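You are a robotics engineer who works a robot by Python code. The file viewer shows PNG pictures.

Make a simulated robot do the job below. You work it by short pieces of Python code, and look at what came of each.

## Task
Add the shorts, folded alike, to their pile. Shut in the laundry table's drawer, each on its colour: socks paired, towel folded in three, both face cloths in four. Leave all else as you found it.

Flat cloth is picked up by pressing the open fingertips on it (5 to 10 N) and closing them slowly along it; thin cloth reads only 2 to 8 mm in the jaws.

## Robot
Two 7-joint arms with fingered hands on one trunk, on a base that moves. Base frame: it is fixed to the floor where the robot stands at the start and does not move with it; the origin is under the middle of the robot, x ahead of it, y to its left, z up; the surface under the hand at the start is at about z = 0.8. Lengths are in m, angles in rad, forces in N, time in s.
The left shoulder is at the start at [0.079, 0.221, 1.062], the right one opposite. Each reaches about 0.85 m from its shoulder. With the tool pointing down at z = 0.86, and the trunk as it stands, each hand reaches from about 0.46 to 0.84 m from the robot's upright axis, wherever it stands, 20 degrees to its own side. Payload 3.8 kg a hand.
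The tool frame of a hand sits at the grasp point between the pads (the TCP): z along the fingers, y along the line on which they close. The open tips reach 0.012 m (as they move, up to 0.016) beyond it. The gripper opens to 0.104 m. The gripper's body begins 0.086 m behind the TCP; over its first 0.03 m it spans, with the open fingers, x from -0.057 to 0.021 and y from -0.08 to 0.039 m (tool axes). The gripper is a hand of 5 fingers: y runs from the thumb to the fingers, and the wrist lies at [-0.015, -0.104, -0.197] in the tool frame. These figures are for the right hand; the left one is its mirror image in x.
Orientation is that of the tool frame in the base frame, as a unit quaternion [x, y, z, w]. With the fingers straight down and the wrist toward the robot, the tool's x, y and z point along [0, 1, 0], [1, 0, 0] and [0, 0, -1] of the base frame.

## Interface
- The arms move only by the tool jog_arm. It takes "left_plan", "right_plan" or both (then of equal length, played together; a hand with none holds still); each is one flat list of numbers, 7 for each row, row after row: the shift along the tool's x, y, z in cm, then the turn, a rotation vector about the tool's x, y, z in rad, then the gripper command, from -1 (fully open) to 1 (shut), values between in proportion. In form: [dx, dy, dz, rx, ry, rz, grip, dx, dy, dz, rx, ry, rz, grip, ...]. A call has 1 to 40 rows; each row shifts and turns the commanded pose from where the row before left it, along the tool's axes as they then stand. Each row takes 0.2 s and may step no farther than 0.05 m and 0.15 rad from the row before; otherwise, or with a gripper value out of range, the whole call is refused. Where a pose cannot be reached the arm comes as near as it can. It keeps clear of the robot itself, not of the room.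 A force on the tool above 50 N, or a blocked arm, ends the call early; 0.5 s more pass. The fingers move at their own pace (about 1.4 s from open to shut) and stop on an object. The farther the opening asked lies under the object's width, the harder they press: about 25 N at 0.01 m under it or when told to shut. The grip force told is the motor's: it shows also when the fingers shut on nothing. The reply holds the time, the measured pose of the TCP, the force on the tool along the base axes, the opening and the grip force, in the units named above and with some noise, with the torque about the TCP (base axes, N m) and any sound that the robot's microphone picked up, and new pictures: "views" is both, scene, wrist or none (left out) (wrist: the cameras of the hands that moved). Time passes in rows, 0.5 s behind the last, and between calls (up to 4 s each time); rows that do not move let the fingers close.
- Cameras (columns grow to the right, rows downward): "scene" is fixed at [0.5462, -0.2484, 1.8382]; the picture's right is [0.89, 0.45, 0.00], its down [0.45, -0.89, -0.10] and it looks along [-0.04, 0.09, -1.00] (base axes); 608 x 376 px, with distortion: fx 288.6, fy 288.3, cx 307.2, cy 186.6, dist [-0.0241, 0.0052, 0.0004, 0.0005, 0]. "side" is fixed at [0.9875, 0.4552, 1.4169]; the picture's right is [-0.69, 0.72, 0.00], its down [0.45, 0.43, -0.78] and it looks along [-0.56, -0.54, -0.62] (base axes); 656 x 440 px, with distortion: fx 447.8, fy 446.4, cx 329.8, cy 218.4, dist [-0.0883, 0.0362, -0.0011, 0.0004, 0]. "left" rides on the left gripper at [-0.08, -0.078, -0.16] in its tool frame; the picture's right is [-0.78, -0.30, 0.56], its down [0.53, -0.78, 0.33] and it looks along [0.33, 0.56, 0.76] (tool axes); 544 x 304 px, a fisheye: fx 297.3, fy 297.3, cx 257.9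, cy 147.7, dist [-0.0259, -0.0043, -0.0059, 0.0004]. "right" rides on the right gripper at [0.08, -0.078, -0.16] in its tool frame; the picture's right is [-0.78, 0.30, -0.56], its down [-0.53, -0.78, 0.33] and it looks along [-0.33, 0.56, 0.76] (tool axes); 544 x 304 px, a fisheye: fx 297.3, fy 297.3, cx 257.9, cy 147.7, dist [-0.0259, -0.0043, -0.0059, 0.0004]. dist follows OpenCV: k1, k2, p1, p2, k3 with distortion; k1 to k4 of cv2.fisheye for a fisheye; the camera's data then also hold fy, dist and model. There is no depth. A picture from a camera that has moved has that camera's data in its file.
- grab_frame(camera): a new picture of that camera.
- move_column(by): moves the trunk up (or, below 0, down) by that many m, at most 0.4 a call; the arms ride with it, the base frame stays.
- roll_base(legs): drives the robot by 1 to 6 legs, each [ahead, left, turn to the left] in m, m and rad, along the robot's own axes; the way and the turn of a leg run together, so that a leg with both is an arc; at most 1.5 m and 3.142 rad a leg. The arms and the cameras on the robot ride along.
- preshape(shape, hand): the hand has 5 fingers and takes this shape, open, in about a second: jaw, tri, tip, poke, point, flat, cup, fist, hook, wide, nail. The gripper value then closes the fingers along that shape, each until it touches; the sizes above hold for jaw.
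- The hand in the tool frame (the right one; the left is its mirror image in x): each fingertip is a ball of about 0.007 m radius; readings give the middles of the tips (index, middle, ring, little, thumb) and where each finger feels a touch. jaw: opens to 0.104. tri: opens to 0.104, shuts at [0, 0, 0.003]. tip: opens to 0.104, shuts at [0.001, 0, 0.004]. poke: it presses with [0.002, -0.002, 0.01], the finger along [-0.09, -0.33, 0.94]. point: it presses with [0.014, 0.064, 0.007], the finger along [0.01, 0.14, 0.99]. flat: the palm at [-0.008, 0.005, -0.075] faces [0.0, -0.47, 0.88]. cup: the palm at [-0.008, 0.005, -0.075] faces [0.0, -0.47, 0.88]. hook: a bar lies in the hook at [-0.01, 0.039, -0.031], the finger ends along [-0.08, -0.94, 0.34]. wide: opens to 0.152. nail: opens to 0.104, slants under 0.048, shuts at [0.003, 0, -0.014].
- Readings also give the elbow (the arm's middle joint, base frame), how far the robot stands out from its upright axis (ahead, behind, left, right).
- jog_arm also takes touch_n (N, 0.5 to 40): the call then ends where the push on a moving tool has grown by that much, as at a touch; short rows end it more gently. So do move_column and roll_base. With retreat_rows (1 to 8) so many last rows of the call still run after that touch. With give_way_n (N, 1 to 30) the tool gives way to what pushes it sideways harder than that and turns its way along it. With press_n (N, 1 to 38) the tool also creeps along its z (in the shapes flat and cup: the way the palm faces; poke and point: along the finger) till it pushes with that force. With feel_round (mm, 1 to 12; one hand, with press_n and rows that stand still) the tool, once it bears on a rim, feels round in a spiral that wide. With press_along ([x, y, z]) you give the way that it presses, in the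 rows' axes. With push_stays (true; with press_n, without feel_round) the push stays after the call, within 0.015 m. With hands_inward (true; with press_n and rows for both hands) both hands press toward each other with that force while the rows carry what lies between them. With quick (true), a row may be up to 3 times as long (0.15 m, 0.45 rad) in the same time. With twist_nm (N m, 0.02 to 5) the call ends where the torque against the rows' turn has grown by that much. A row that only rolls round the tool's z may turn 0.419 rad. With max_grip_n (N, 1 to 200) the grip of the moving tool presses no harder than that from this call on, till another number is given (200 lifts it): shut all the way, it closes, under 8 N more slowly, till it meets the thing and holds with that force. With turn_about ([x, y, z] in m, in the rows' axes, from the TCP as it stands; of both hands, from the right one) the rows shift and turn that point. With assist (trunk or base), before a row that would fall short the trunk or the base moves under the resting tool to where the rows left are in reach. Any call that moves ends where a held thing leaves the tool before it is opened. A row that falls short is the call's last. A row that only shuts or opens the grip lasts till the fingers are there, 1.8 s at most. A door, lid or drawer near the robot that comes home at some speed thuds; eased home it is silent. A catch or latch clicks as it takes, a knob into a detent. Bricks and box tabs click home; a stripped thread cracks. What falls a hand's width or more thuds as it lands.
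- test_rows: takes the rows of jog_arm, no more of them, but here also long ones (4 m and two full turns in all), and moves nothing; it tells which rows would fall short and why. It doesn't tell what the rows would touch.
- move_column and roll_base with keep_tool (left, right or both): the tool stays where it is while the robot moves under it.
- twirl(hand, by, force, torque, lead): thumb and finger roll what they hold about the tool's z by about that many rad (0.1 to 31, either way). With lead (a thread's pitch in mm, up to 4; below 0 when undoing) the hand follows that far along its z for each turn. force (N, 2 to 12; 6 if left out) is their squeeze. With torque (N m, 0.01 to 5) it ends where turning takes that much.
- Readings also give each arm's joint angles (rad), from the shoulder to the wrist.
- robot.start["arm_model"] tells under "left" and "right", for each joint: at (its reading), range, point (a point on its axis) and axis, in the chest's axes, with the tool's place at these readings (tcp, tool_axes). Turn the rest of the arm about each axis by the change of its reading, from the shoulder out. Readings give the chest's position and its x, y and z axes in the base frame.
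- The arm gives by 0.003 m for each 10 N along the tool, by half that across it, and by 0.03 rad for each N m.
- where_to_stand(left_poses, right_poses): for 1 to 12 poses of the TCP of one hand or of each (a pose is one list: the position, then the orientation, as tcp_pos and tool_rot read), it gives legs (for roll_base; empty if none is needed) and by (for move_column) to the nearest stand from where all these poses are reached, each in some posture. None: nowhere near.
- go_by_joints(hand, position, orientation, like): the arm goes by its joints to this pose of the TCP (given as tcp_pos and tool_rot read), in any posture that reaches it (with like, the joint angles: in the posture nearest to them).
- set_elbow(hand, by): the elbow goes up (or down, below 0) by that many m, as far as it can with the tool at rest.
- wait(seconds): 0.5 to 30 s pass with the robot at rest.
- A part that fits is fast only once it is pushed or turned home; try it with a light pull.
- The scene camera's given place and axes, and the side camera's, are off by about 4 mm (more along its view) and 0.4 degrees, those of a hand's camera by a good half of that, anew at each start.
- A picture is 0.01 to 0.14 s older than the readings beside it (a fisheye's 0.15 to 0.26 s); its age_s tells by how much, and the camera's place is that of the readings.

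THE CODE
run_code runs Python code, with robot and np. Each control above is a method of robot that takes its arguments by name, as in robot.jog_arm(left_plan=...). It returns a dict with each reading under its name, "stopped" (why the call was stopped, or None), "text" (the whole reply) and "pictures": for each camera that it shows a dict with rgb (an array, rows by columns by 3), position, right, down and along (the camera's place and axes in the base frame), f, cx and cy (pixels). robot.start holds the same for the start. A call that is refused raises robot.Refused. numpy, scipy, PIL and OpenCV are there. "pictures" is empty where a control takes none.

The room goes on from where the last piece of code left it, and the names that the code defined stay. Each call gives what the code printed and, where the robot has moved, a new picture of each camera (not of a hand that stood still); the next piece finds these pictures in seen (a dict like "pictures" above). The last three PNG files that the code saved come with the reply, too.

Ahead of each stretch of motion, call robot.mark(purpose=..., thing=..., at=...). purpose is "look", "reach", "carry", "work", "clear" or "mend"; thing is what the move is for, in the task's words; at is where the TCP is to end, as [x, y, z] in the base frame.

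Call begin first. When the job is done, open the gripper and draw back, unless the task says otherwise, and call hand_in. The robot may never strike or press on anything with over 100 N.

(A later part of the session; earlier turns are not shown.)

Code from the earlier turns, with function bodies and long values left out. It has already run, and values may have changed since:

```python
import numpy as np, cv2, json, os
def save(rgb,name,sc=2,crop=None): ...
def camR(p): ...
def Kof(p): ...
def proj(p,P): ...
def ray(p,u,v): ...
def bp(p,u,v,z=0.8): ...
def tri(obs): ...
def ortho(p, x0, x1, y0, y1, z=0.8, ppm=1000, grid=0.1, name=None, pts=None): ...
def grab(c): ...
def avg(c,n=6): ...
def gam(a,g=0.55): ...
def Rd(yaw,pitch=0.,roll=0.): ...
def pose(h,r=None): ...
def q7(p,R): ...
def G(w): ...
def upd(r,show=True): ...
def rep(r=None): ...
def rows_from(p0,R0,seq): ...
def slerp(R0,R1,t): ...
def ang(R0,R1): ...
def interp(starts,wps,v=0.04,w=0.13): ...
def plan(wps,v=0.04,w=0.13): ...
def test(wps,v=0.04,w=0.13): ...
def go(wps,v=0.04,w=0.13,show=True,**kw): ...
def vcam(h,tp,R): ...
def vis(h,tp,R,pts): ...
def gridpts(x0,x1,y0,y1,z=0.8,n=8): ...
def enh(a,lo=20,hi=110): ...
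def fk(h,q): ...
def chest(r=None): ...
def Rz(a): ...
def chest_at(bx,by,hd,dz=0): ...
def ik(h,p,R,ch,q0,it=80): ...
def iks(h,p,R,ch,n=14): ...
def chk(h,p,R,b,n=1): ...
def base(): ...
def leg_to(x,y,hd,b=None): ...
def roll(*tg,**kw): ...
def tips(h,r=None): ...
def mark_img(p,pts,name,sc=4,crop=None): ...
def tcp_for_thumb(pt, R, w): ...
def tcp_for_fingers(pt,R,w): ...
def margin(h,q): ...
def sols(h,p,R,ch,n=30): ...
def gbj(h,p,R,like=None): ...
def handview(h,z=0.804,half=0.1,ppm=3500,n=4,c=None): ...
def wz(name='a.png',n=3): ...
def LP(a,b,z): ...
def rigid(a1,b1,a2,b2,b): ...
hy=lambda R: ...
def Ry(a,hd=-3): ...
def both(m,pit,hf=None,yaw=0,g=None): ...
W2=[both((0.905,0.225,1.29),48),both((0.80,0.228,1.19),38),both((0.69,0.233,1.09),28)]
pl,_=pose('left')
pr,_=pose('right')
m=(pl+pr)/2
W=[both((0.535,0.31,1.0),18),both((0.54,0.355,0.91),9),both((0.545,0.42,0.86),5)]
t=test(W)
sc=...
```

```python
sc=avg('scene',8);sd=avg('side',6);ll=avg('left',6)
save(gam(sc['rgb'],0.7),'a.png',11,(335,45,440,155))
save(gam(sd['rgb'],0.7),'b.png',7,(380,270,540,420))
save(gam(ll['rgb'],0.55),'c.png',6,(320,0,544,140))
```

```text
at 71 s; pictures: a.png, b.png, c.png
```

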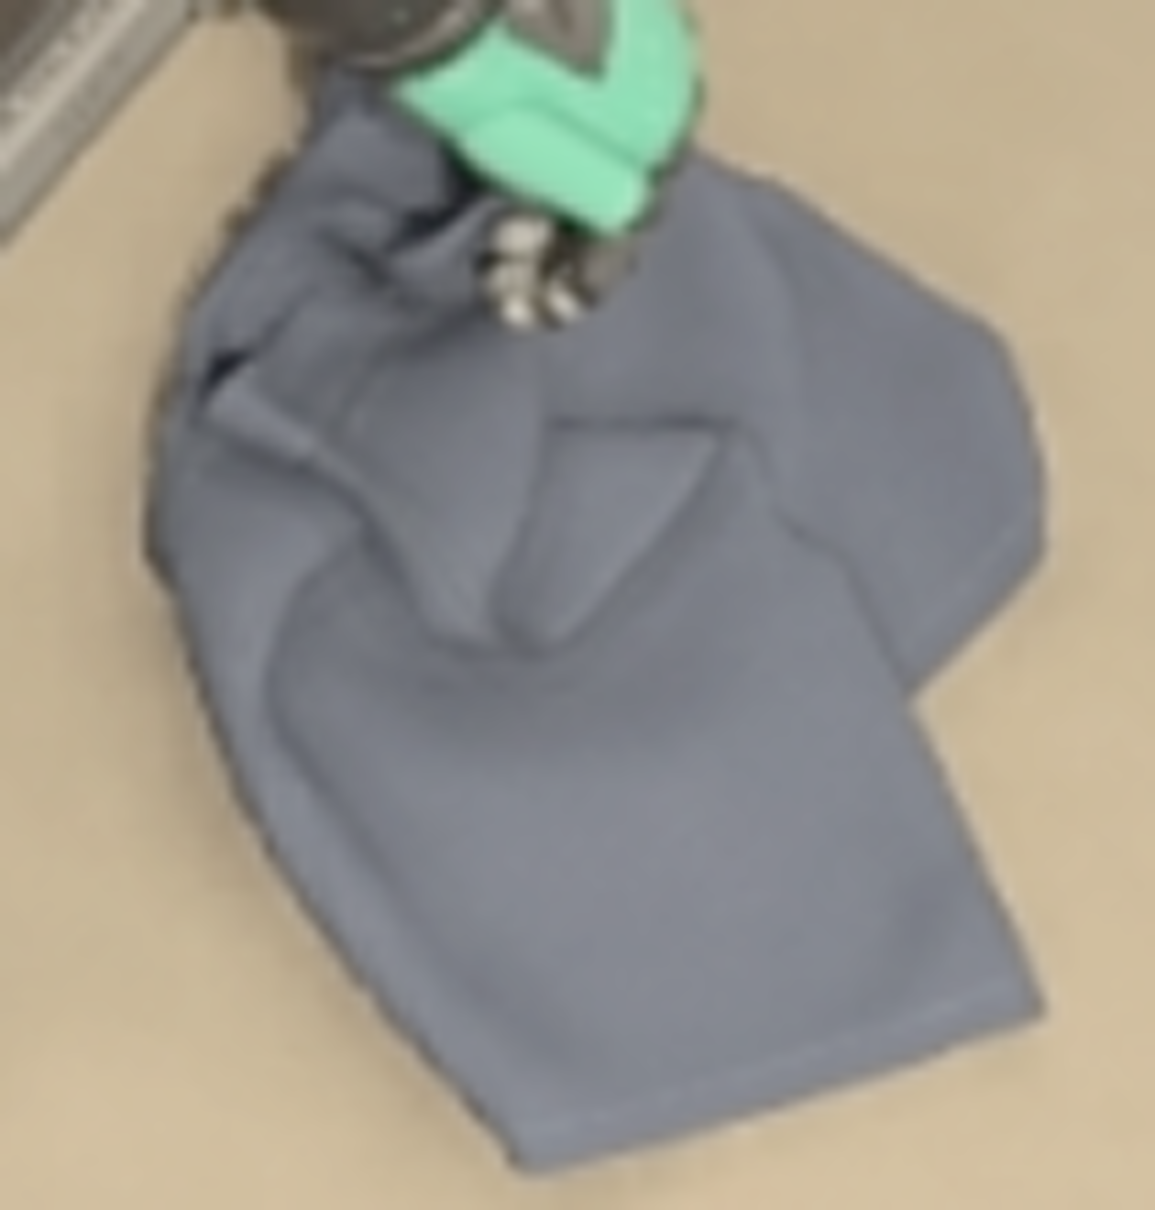

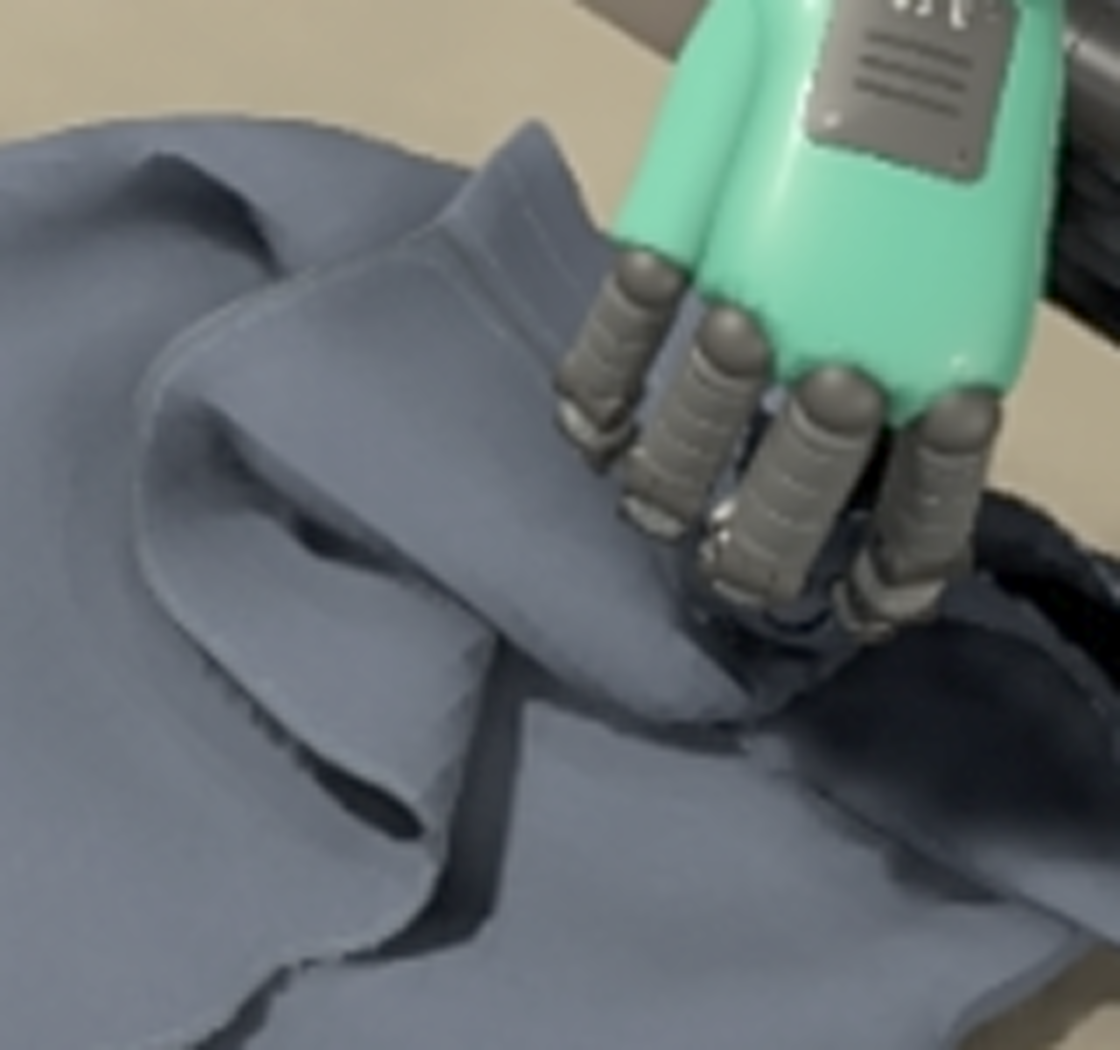

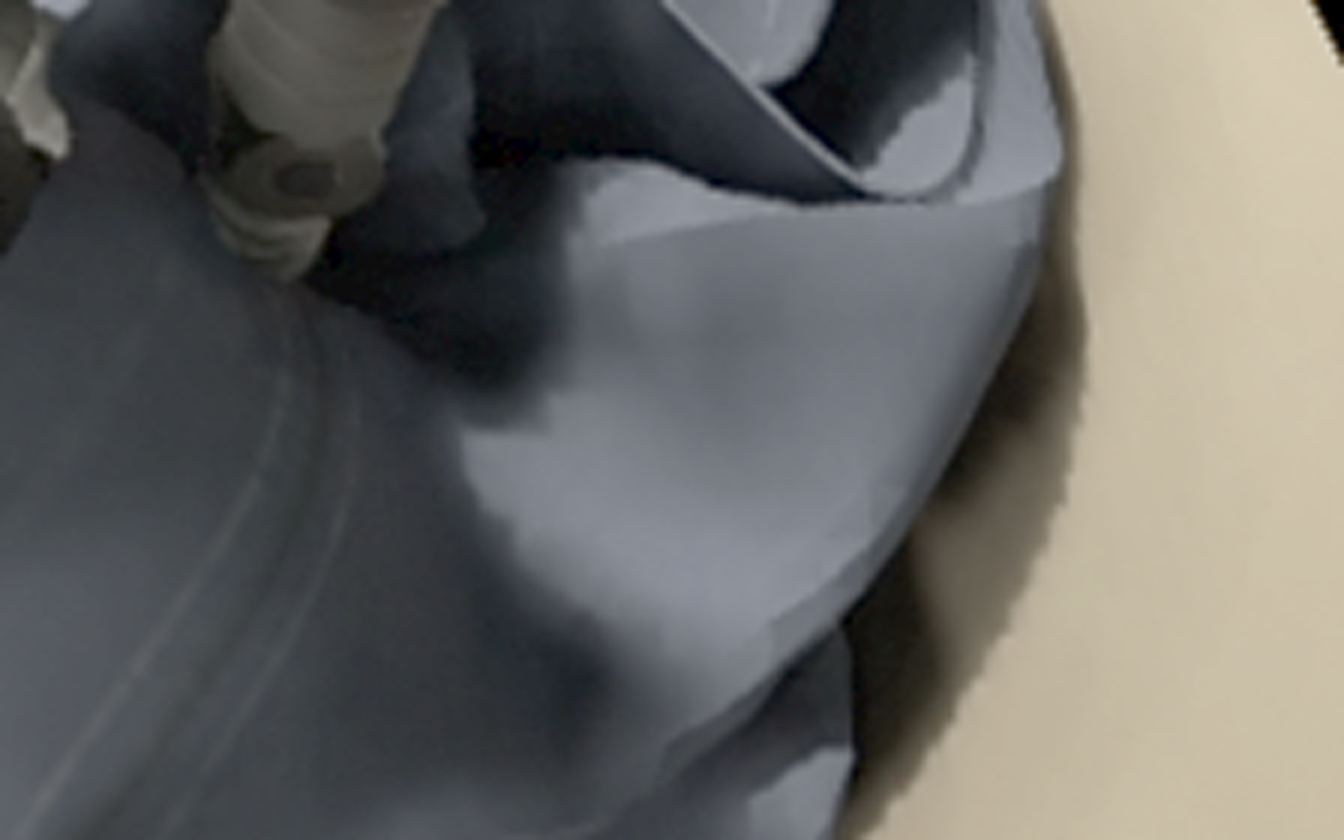

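```python
print('corner',tri([(sc,335+208/11-.5,45+412/11-.5),(sd,380+537/7-.5,270+120/7-.5)]))
print('seam',tri([(sc,335+315/11-.5,45+455/11-.5),(sd,380+440/7-.5,270+215/7-.5)]))
pr,Rr=pose('right')
robot.mark(purpose='mend',thing='shorts, loose waist corner',at=[0.5,0.25,0.87])
W=[{'right':(pr+[0,0,0.005],None,G(0.045)),'n':3},{'right':(pr+[0,-0.01,0.06],None,G(0.06))},{'right':((0.52,0.21,0.96),Rd(45),G(0.07))}]
t=test(W)
r=go(W,v=0.03)
sc=avg('scene',6);sd=avg('side',4);rr=avg('right',4)
save(gam(sc['rgb'],0.7),'a.png',9,(325,25,440,155))
save(gam(sd['rgb'],0.7),'b.png',5,(380,240,620,440))
save(gam(rr['rgb'],0.6),'c.png',3)
```

```text
corner (array([0.4755, 0.2489, 0.8607]), array([0.0052, 0.0052]))
seam (array([0.5142, 0.2496, 0.8602]), array([0.0026, 0.0026]))
every row is in reach
right fingertips at the last pose, as now bent (base frame): [[0.515, 0.228, 0.955], [0.53, 0.206, 0.958], [0.54, 0.191, 0.959], [0.552, 0.182, 0.973], [0.522, 0.216, 0.961]]
t 73.1 stopped: None base [0.0174, 0.3305, -0.052] chest [0.0605, 0.3262, 1.0722]
  left [0.5514 0.4846 0.8555] yaw -30.0 z [ 0.04  0.03 -1.  ] F [0.9, -1.1, -0.7] w 0.0039 gf 24.8 elb [0.2522, 0.7878, 0.9754]
  right [0.5179 0.208  0.9621] yaw 45.0 z [ 0.  0. -1.] F [0.1, 0.2, 0.2] w 0.0699 gf 0.0 elb [0.2566, -0.1311, 1.1007]
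   | right joints allow a turn about the tool's z of: [3.142, -2.967]
at 73 s; pictures: scene, right, side, a.png, b.png, c.png
```

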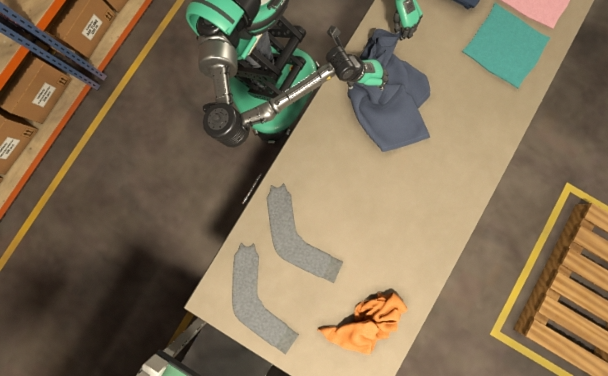

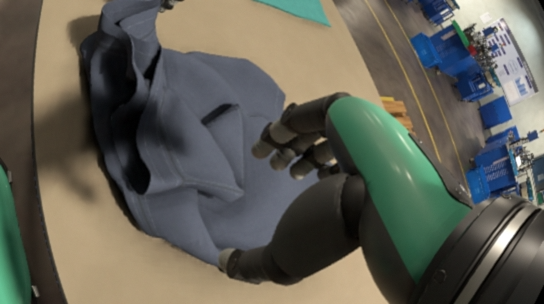

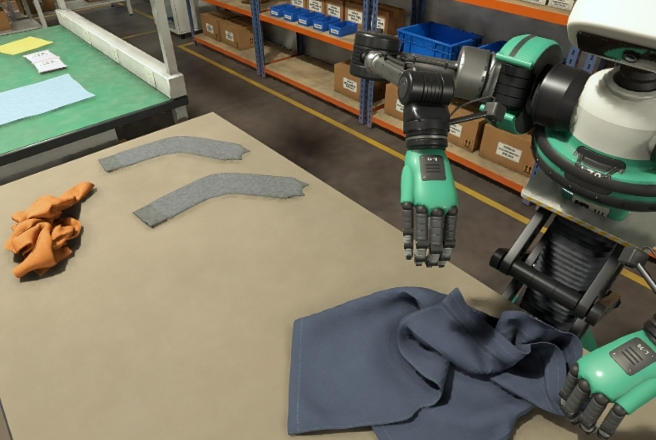

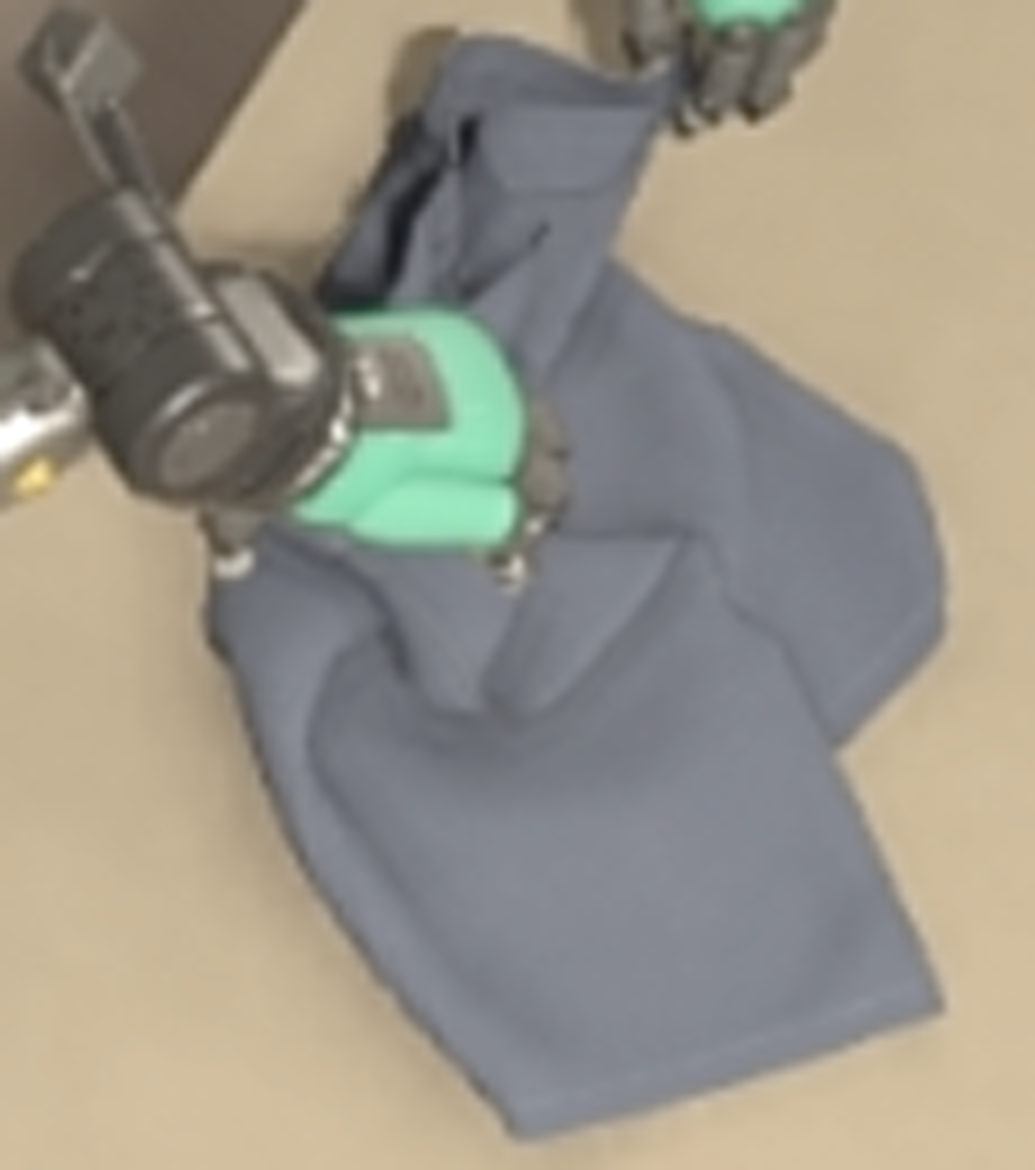

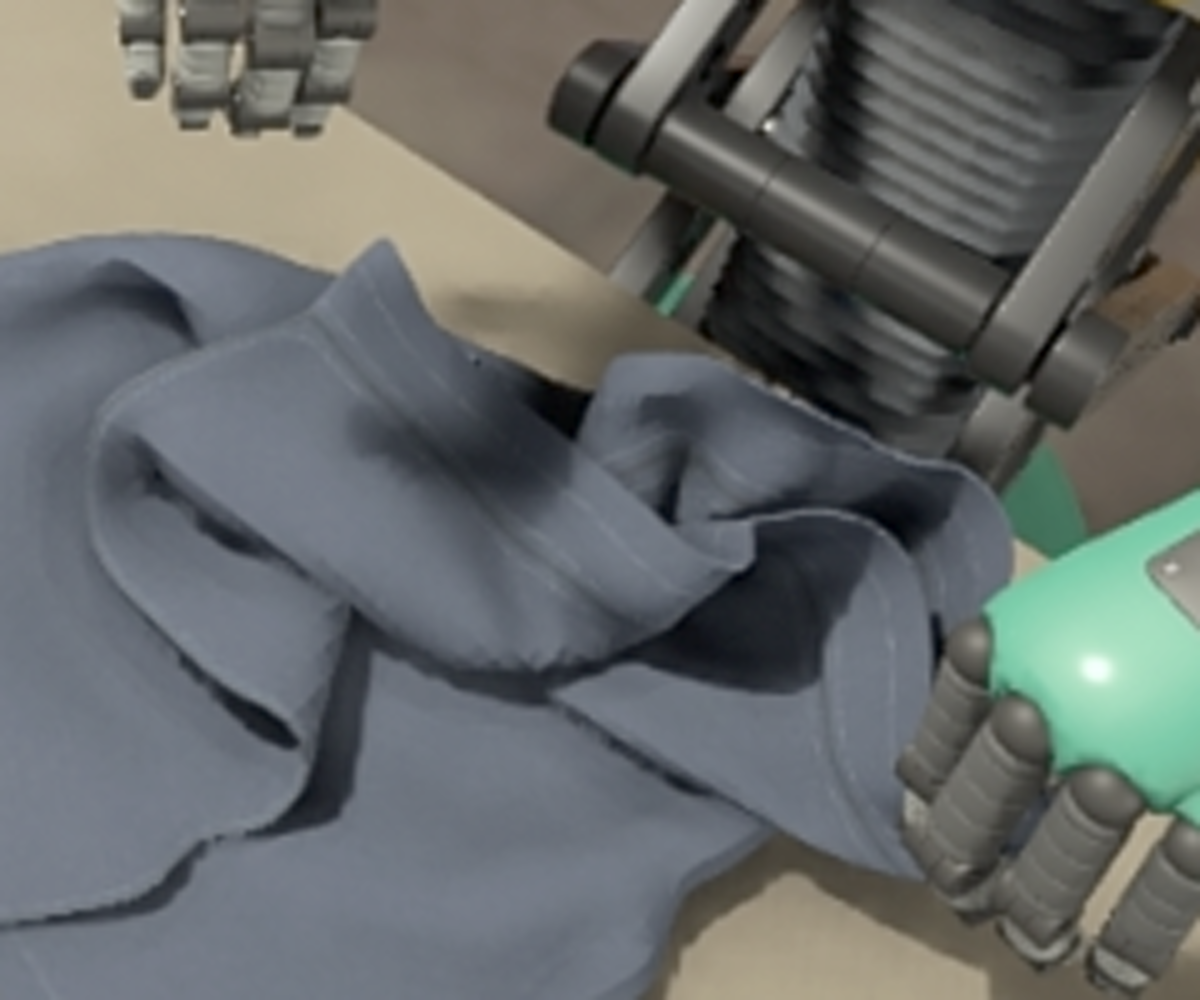

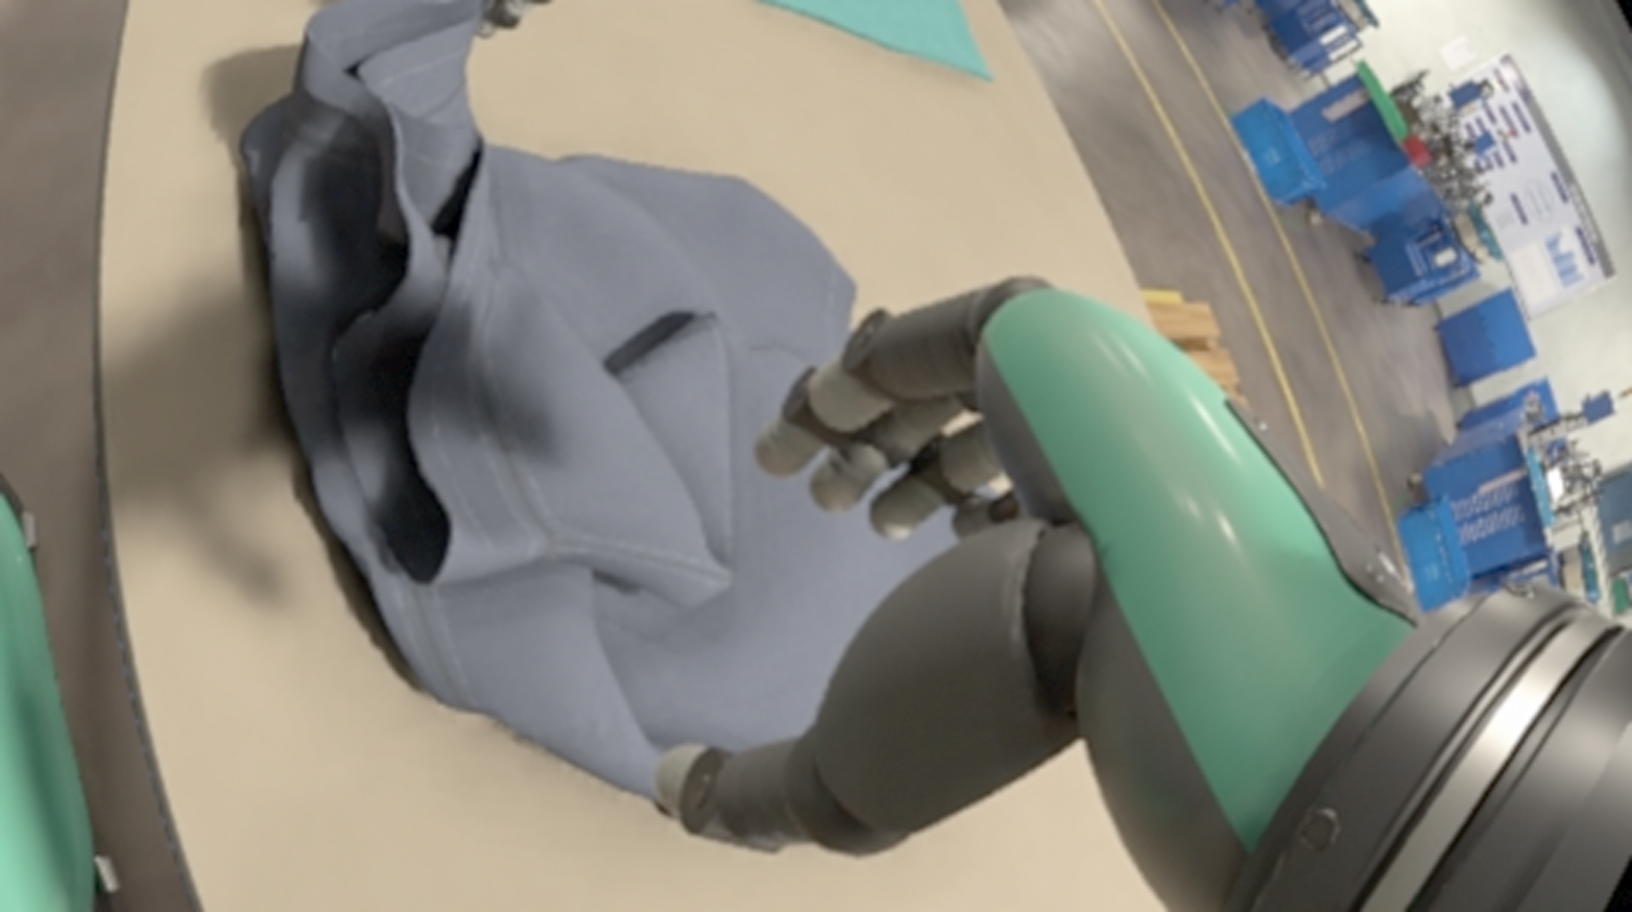

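```python
print('corner',tri([(rr,430/3-.5,583/3-.5),(sd,380+385/5-.5,240+238/5-.5)]))
print('seam',tri([(rr,550/3-.5,548/3-.5),(sd,380+312/5-.5,240+312/5-.5)]))
print('hip',tri([(rr,732/3-.5,575/3-.5),(sd,380+100/5-.5,240+420/5-.5)]))
print('top edge',tri([(rr,410/3-.5,420/3-.5),(sd,380+530/5-.5,240+400/5-.5)]))
print('under',tri([(rr,590/3-.5,575/3-.5),(sd,380+190/5-.5,240+335/5-.5)]))
```

```text
corner (array([0.4751, 0.2495, 0.8634]), array([0.0043, 0.0043]))
seam (array([0.5178, 0.2501, 0.8619]), array([0.0032, 0.0032]))
hip (array([0.5904, 0.2232, 0.8488]), array([0.0012, 0.0012]))
top edge (array([0.4879, 0.3117, 0.8423]), array([0.0084, 0.0084]))
under (array([0.539 , 0.2306, 0.8479]), array([0.0067, 0.0067]))
at 73 s; pictures: none, as the robot has not moved
```

```python
Rg=Rd(78,0);g=np.array([0.497,0.257,0.848])
W=[{'right':(g+[0,-0.004,0.04],Rg,G(0.058))},{'right':(g,),'v':0.02},{'right':(g+[0,0.003,0],None,1),'n':6},{'right':(None,),'n':2}]
t=test(W)
if 'every row' in t['text']:
    r=go(W,v=0.03)
    sd=avg('side',3);rr=avg('right',3)
    save(gam(sd['rgb'],0.7),'b.png',5,(380,240,620,440))
    save(gam(rr['rgb'],0.6),'c.png',4,(100,60,400,304))
```

```text
every row is in reach
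right fingertips at the last pose, as now bent (base frame): [[0.501, 0.305, 0.842], [0.518, 0.301, 0.842], [0.534, 0.299, 0.845], [0.55, 0.296, 0.859], [0.49, 0.221, 0.843]]
t 77.2 stopped: None base [0.0174, 0.3305, -0.052] chest [0.059, 0.3274, 1.0706]
  left [0.5515 0.4847 0.8556] yaw -30.0 z [ 0.04  0.03 -1.  ] F [0.1, -0.9, 0.5] w 0.0039 gf 25.3 elb [0.2532, 0.7868, 0.9746]
  right [0.4985 0.2636 0.8466] yaw 77.9 z [-0.   -0.01 -1.  ] F [-1.1, -0.8, -0.2] w 0.0 gf 8.9 elb [0.2917, -0.1038, 1.0468]
   | right joints allow a turn about the tool's z of: [3.142, -2.618]
at 78 s; pictures: scene, right, side, b.png, c.png
```

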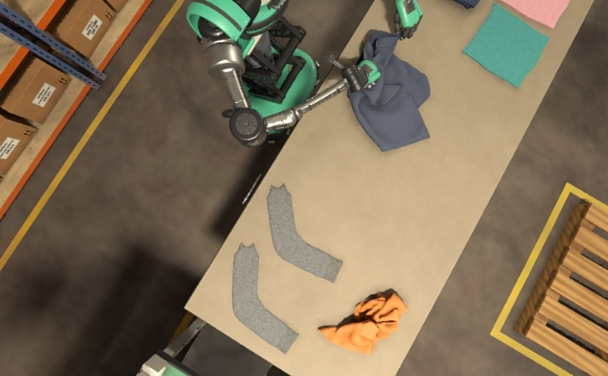

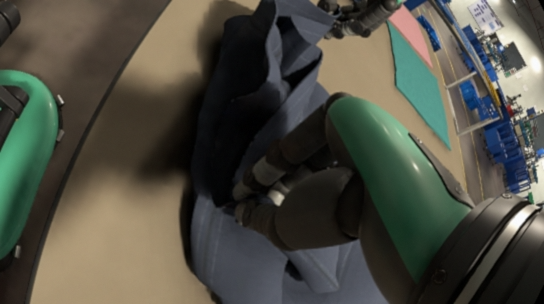

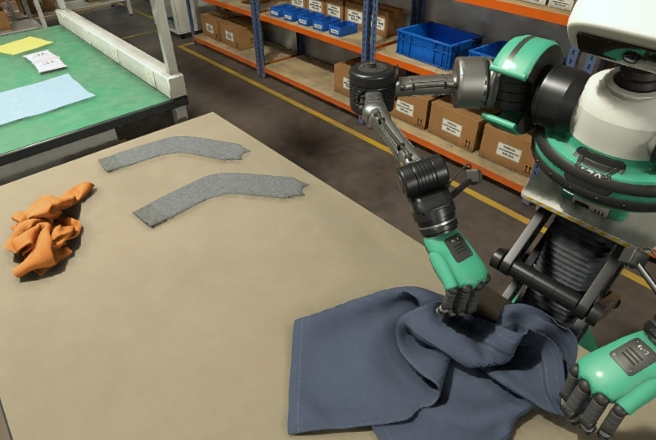

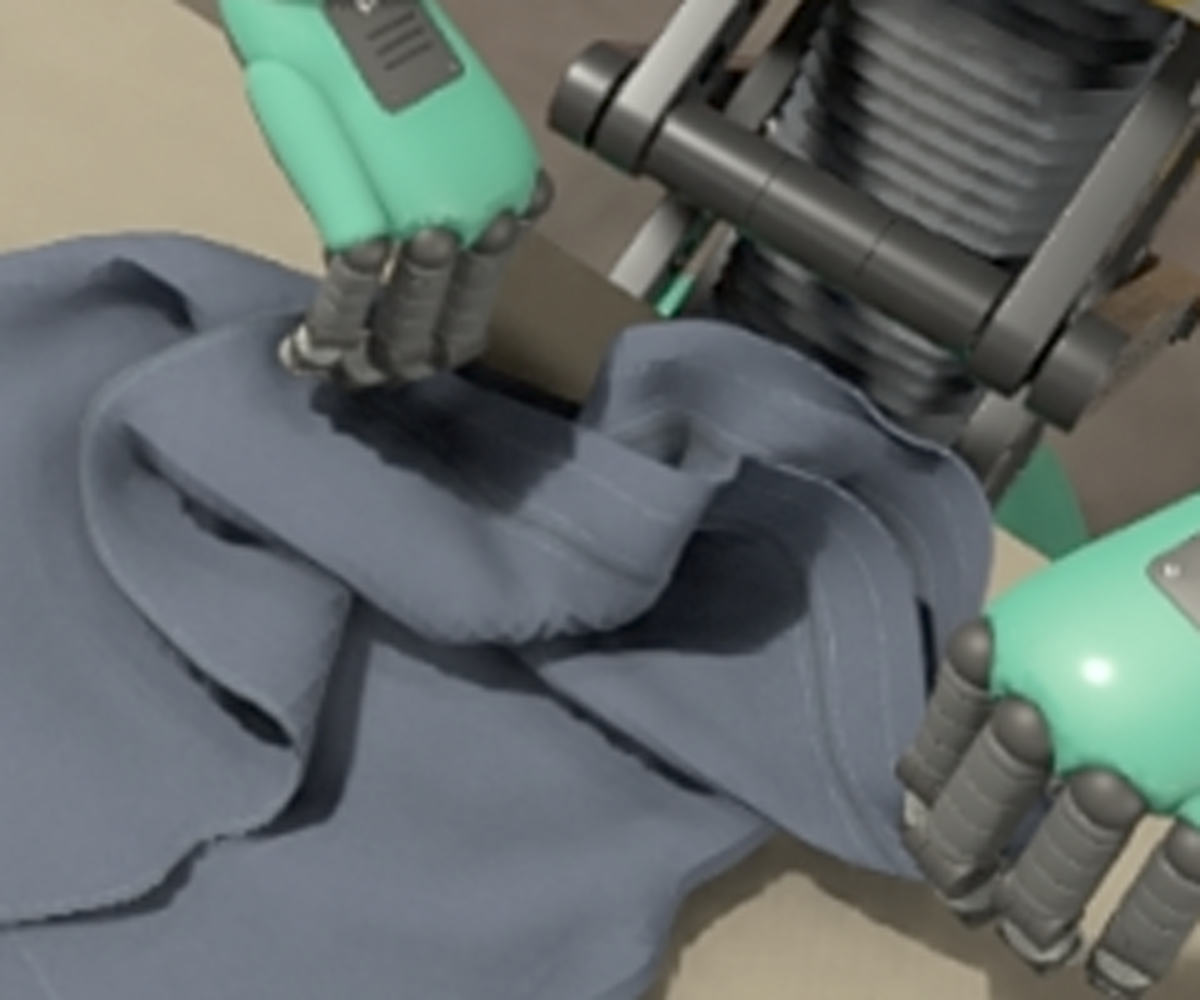

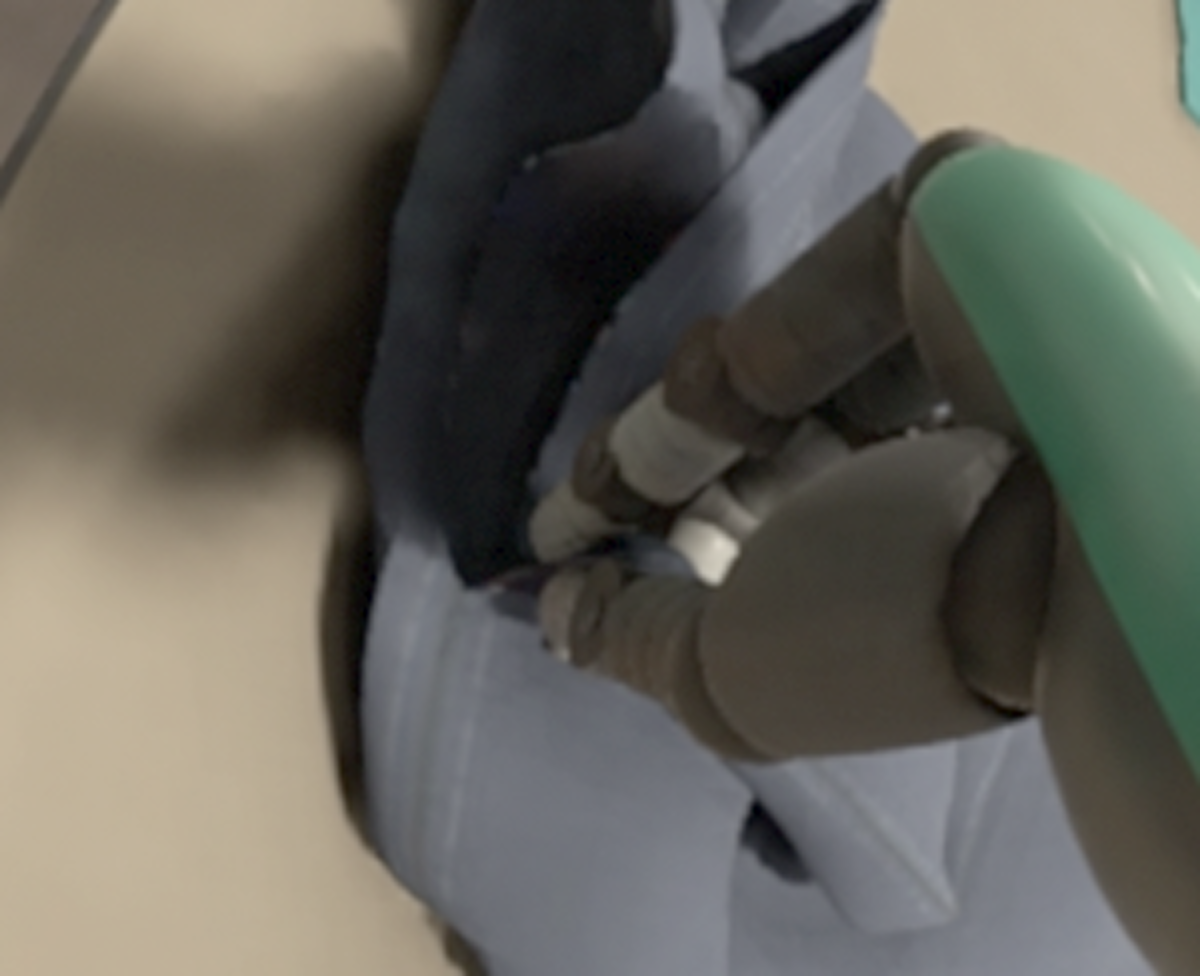

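```python
robot.mark(purpose='mend',thing='shorts, spread by the waist corners',at=[0.58,0.1,1.05])
W=[{'left':(None,),'right':(None,),'n':1},
   {'left':((0.555,0.48,0.90),),'right':((0.51,0.235,0.90),Rd(66))},
   {'left':((0.57,0.455,1.02),Ry(15)@Rd(-22)),'right':((0.55,0.125,1.02),Ry(15)@Rd(30))}]
t=test(W)
if 'every row' in t['text']:
    r=go(W,v=0.025)
    sd=avg('side',3)
    save(gam(sd['rgb'],0.7),'b.png',2)
    wz()
```

```text
every row is in reach
left fingertips at the last pose, as now bent (base frame): [[0.583, 0.452, 1.021], [0.581, 0.466, 1.023], [0.585, 0.482, 1.025], [0.588, 0.496, 1.039], [0.57, 0.452, 1.024]]
right fingertips at the last pose, as now bent (base frame): [[0.551, 0.132, 1.014], [0.561, 0.115, 1.017], [0.563, 0.099, 1.023], [0.57, 0.087, 1.037], [0.545, 0.12, 1.015]]
t 80.4 stopped: None base [0.0174, 0.3305, -0.052] chest [0.0588, 0.3286, 1.0721]
  left [0.5696 0.4521 1.0224] yaw -22.9 z [ 0.26 -0.02 -0.97] F [-0.8, -12.2, -0.3] w 0.0035 gf 24.9 elb [0.3044, 0.7581, 1.0086]
  right [0.5495 0.1279 1.0193] yaw 31.0 z [ 0.26 -0.   -0.97] F [1.5, 11.6, -0.1] w 0.0 gf 24.7 elb [0.2022, -0.1627, 1.0977]
   | left joints allow a turn about the tool's z of: [3.491, -2.618]
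   | right joints allow a turn about the tool's z of: [2.967, -3.142]
at 81 s; pictures: scene, right, left, side, b.png, a.png
```

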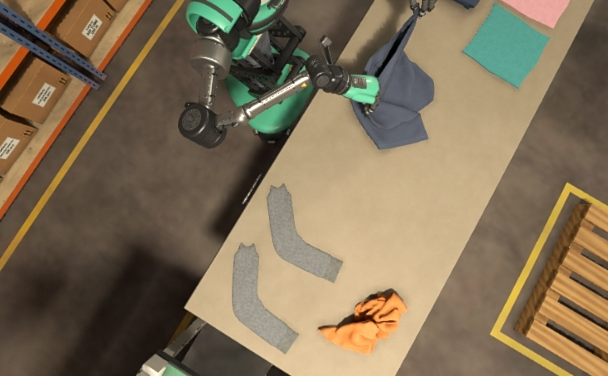

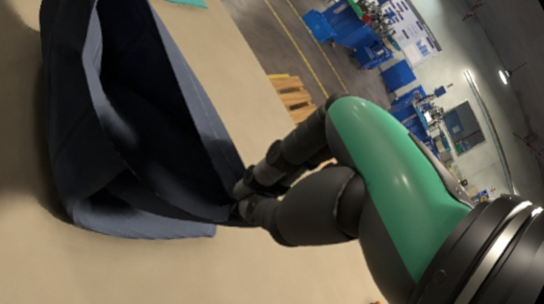

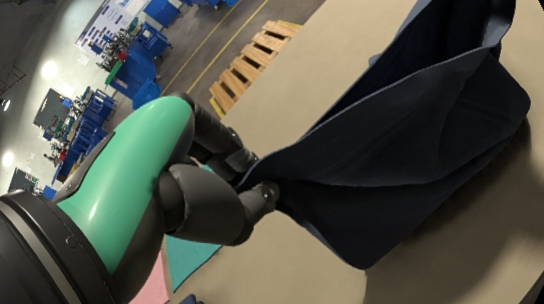

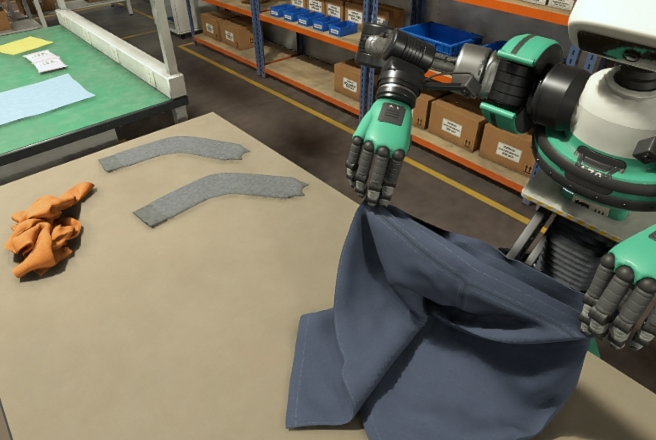

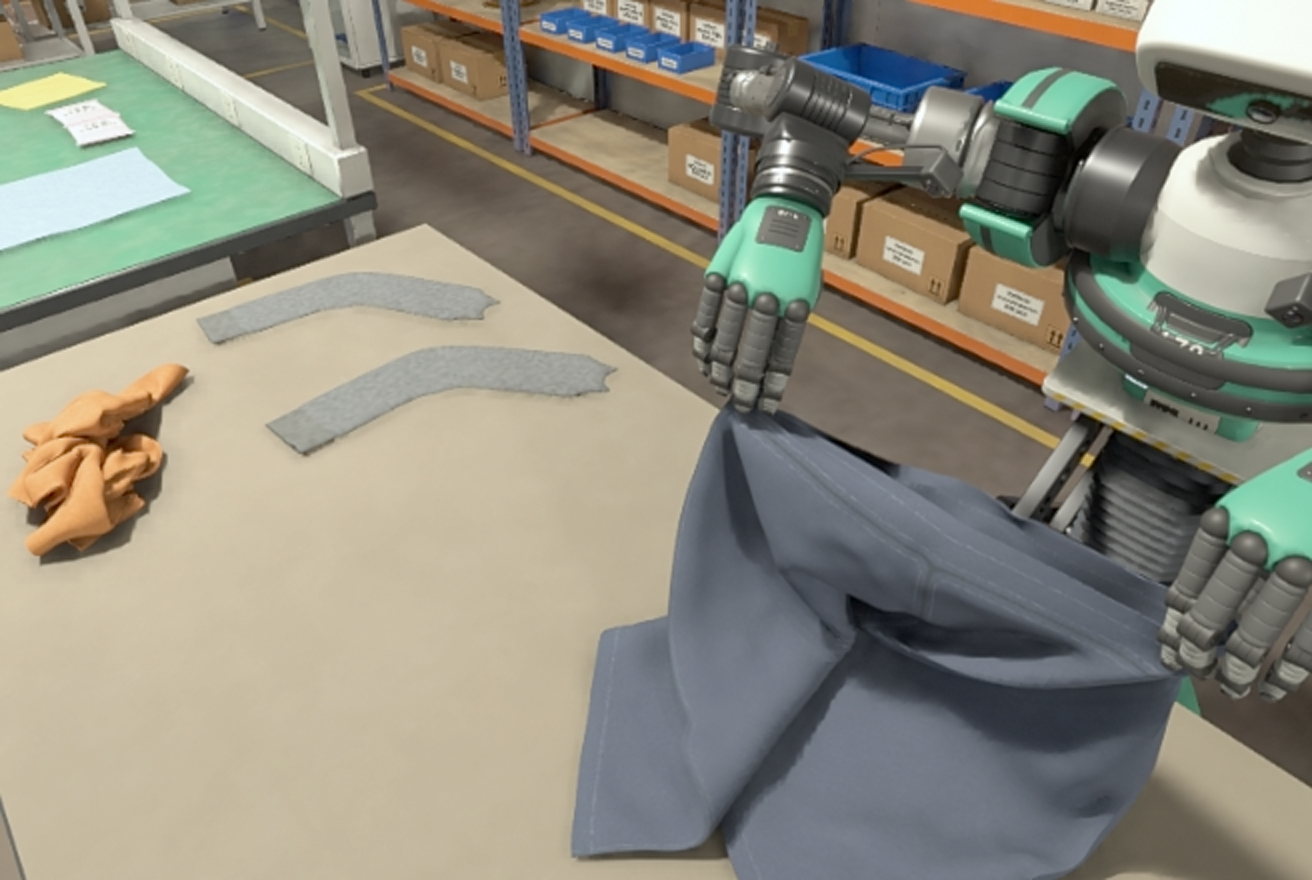

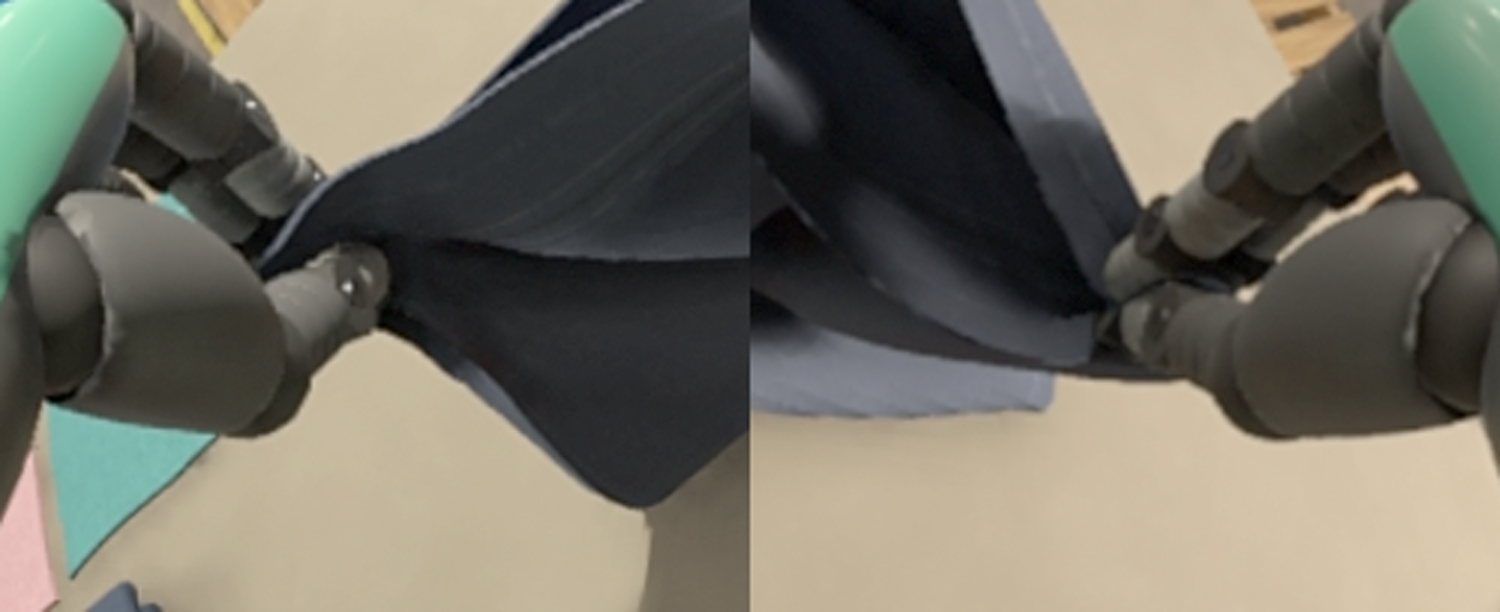

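```python
RL=Rd(-20);RR=Rd(24)
half=Rz(-3.5)@np.array([0,0.157,0])
W=[both((0.56,0.29,1.04),16),both((0.60,0.285,1.17),32),both((0.62,0.28,1.33),48)]
t=test(W)
if 'every row' in t['text']:
    r=go(W,v=0.03)
    sd=avg('side',2);sc=avg('scene',2)
    save(gam(sd['rgb'],0.7),'b.png',2);save(gam(sc['rgb'],0.7),'a.png',5,(280,0,540,200))
```

```text
every row is in reach
left fingertips at the last pose, as now bent (base frame): [[0.642, 0.436, 1.337], [0.638, 0.451, 1.336], [0.64, 0.468, 1.339], [0.634, 0.482, 1.352], [0.629, 0.437, 1.332]]
right fingertips at the last pose, as now bent (base frame): [[0.617, 0.13, 1.328], [0.623, 0.114, 1.333], [0.618, 0.096, 1.339], [0.615, 0.084, 1.354], [0.612, 0.118, 1.326]]
t 84.4 stopped: None base [0.0174, 0.3305, -0.052] chest [0.0598, 0.3283, 1.0713]
  left [0.6289 0.4407 1.3279] yaw -27.3 z [ 0.74 -0.03 -0.67] F [0.1, -5.0, -1.4] w 0.0033 gf 24.9 elb [0.3639, 0.6816, 1.1219]
  right [0.6126 0.1226 1.3301] yaw 34.6 z [ 0.74 -0.04 -0.67] F [0.0, 5.3, -0.9] w 0.0 gf 25.4 elb [0.241, -0.112, 1.1858]
   | left joints allow a turn about the tool's z of: [1.92, -2.443]
   | right joints allow a turn about the tool's z of: [2.618, -1.571]
at 85 s; pictures: scene, right, left, side, b.png, a.png
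```

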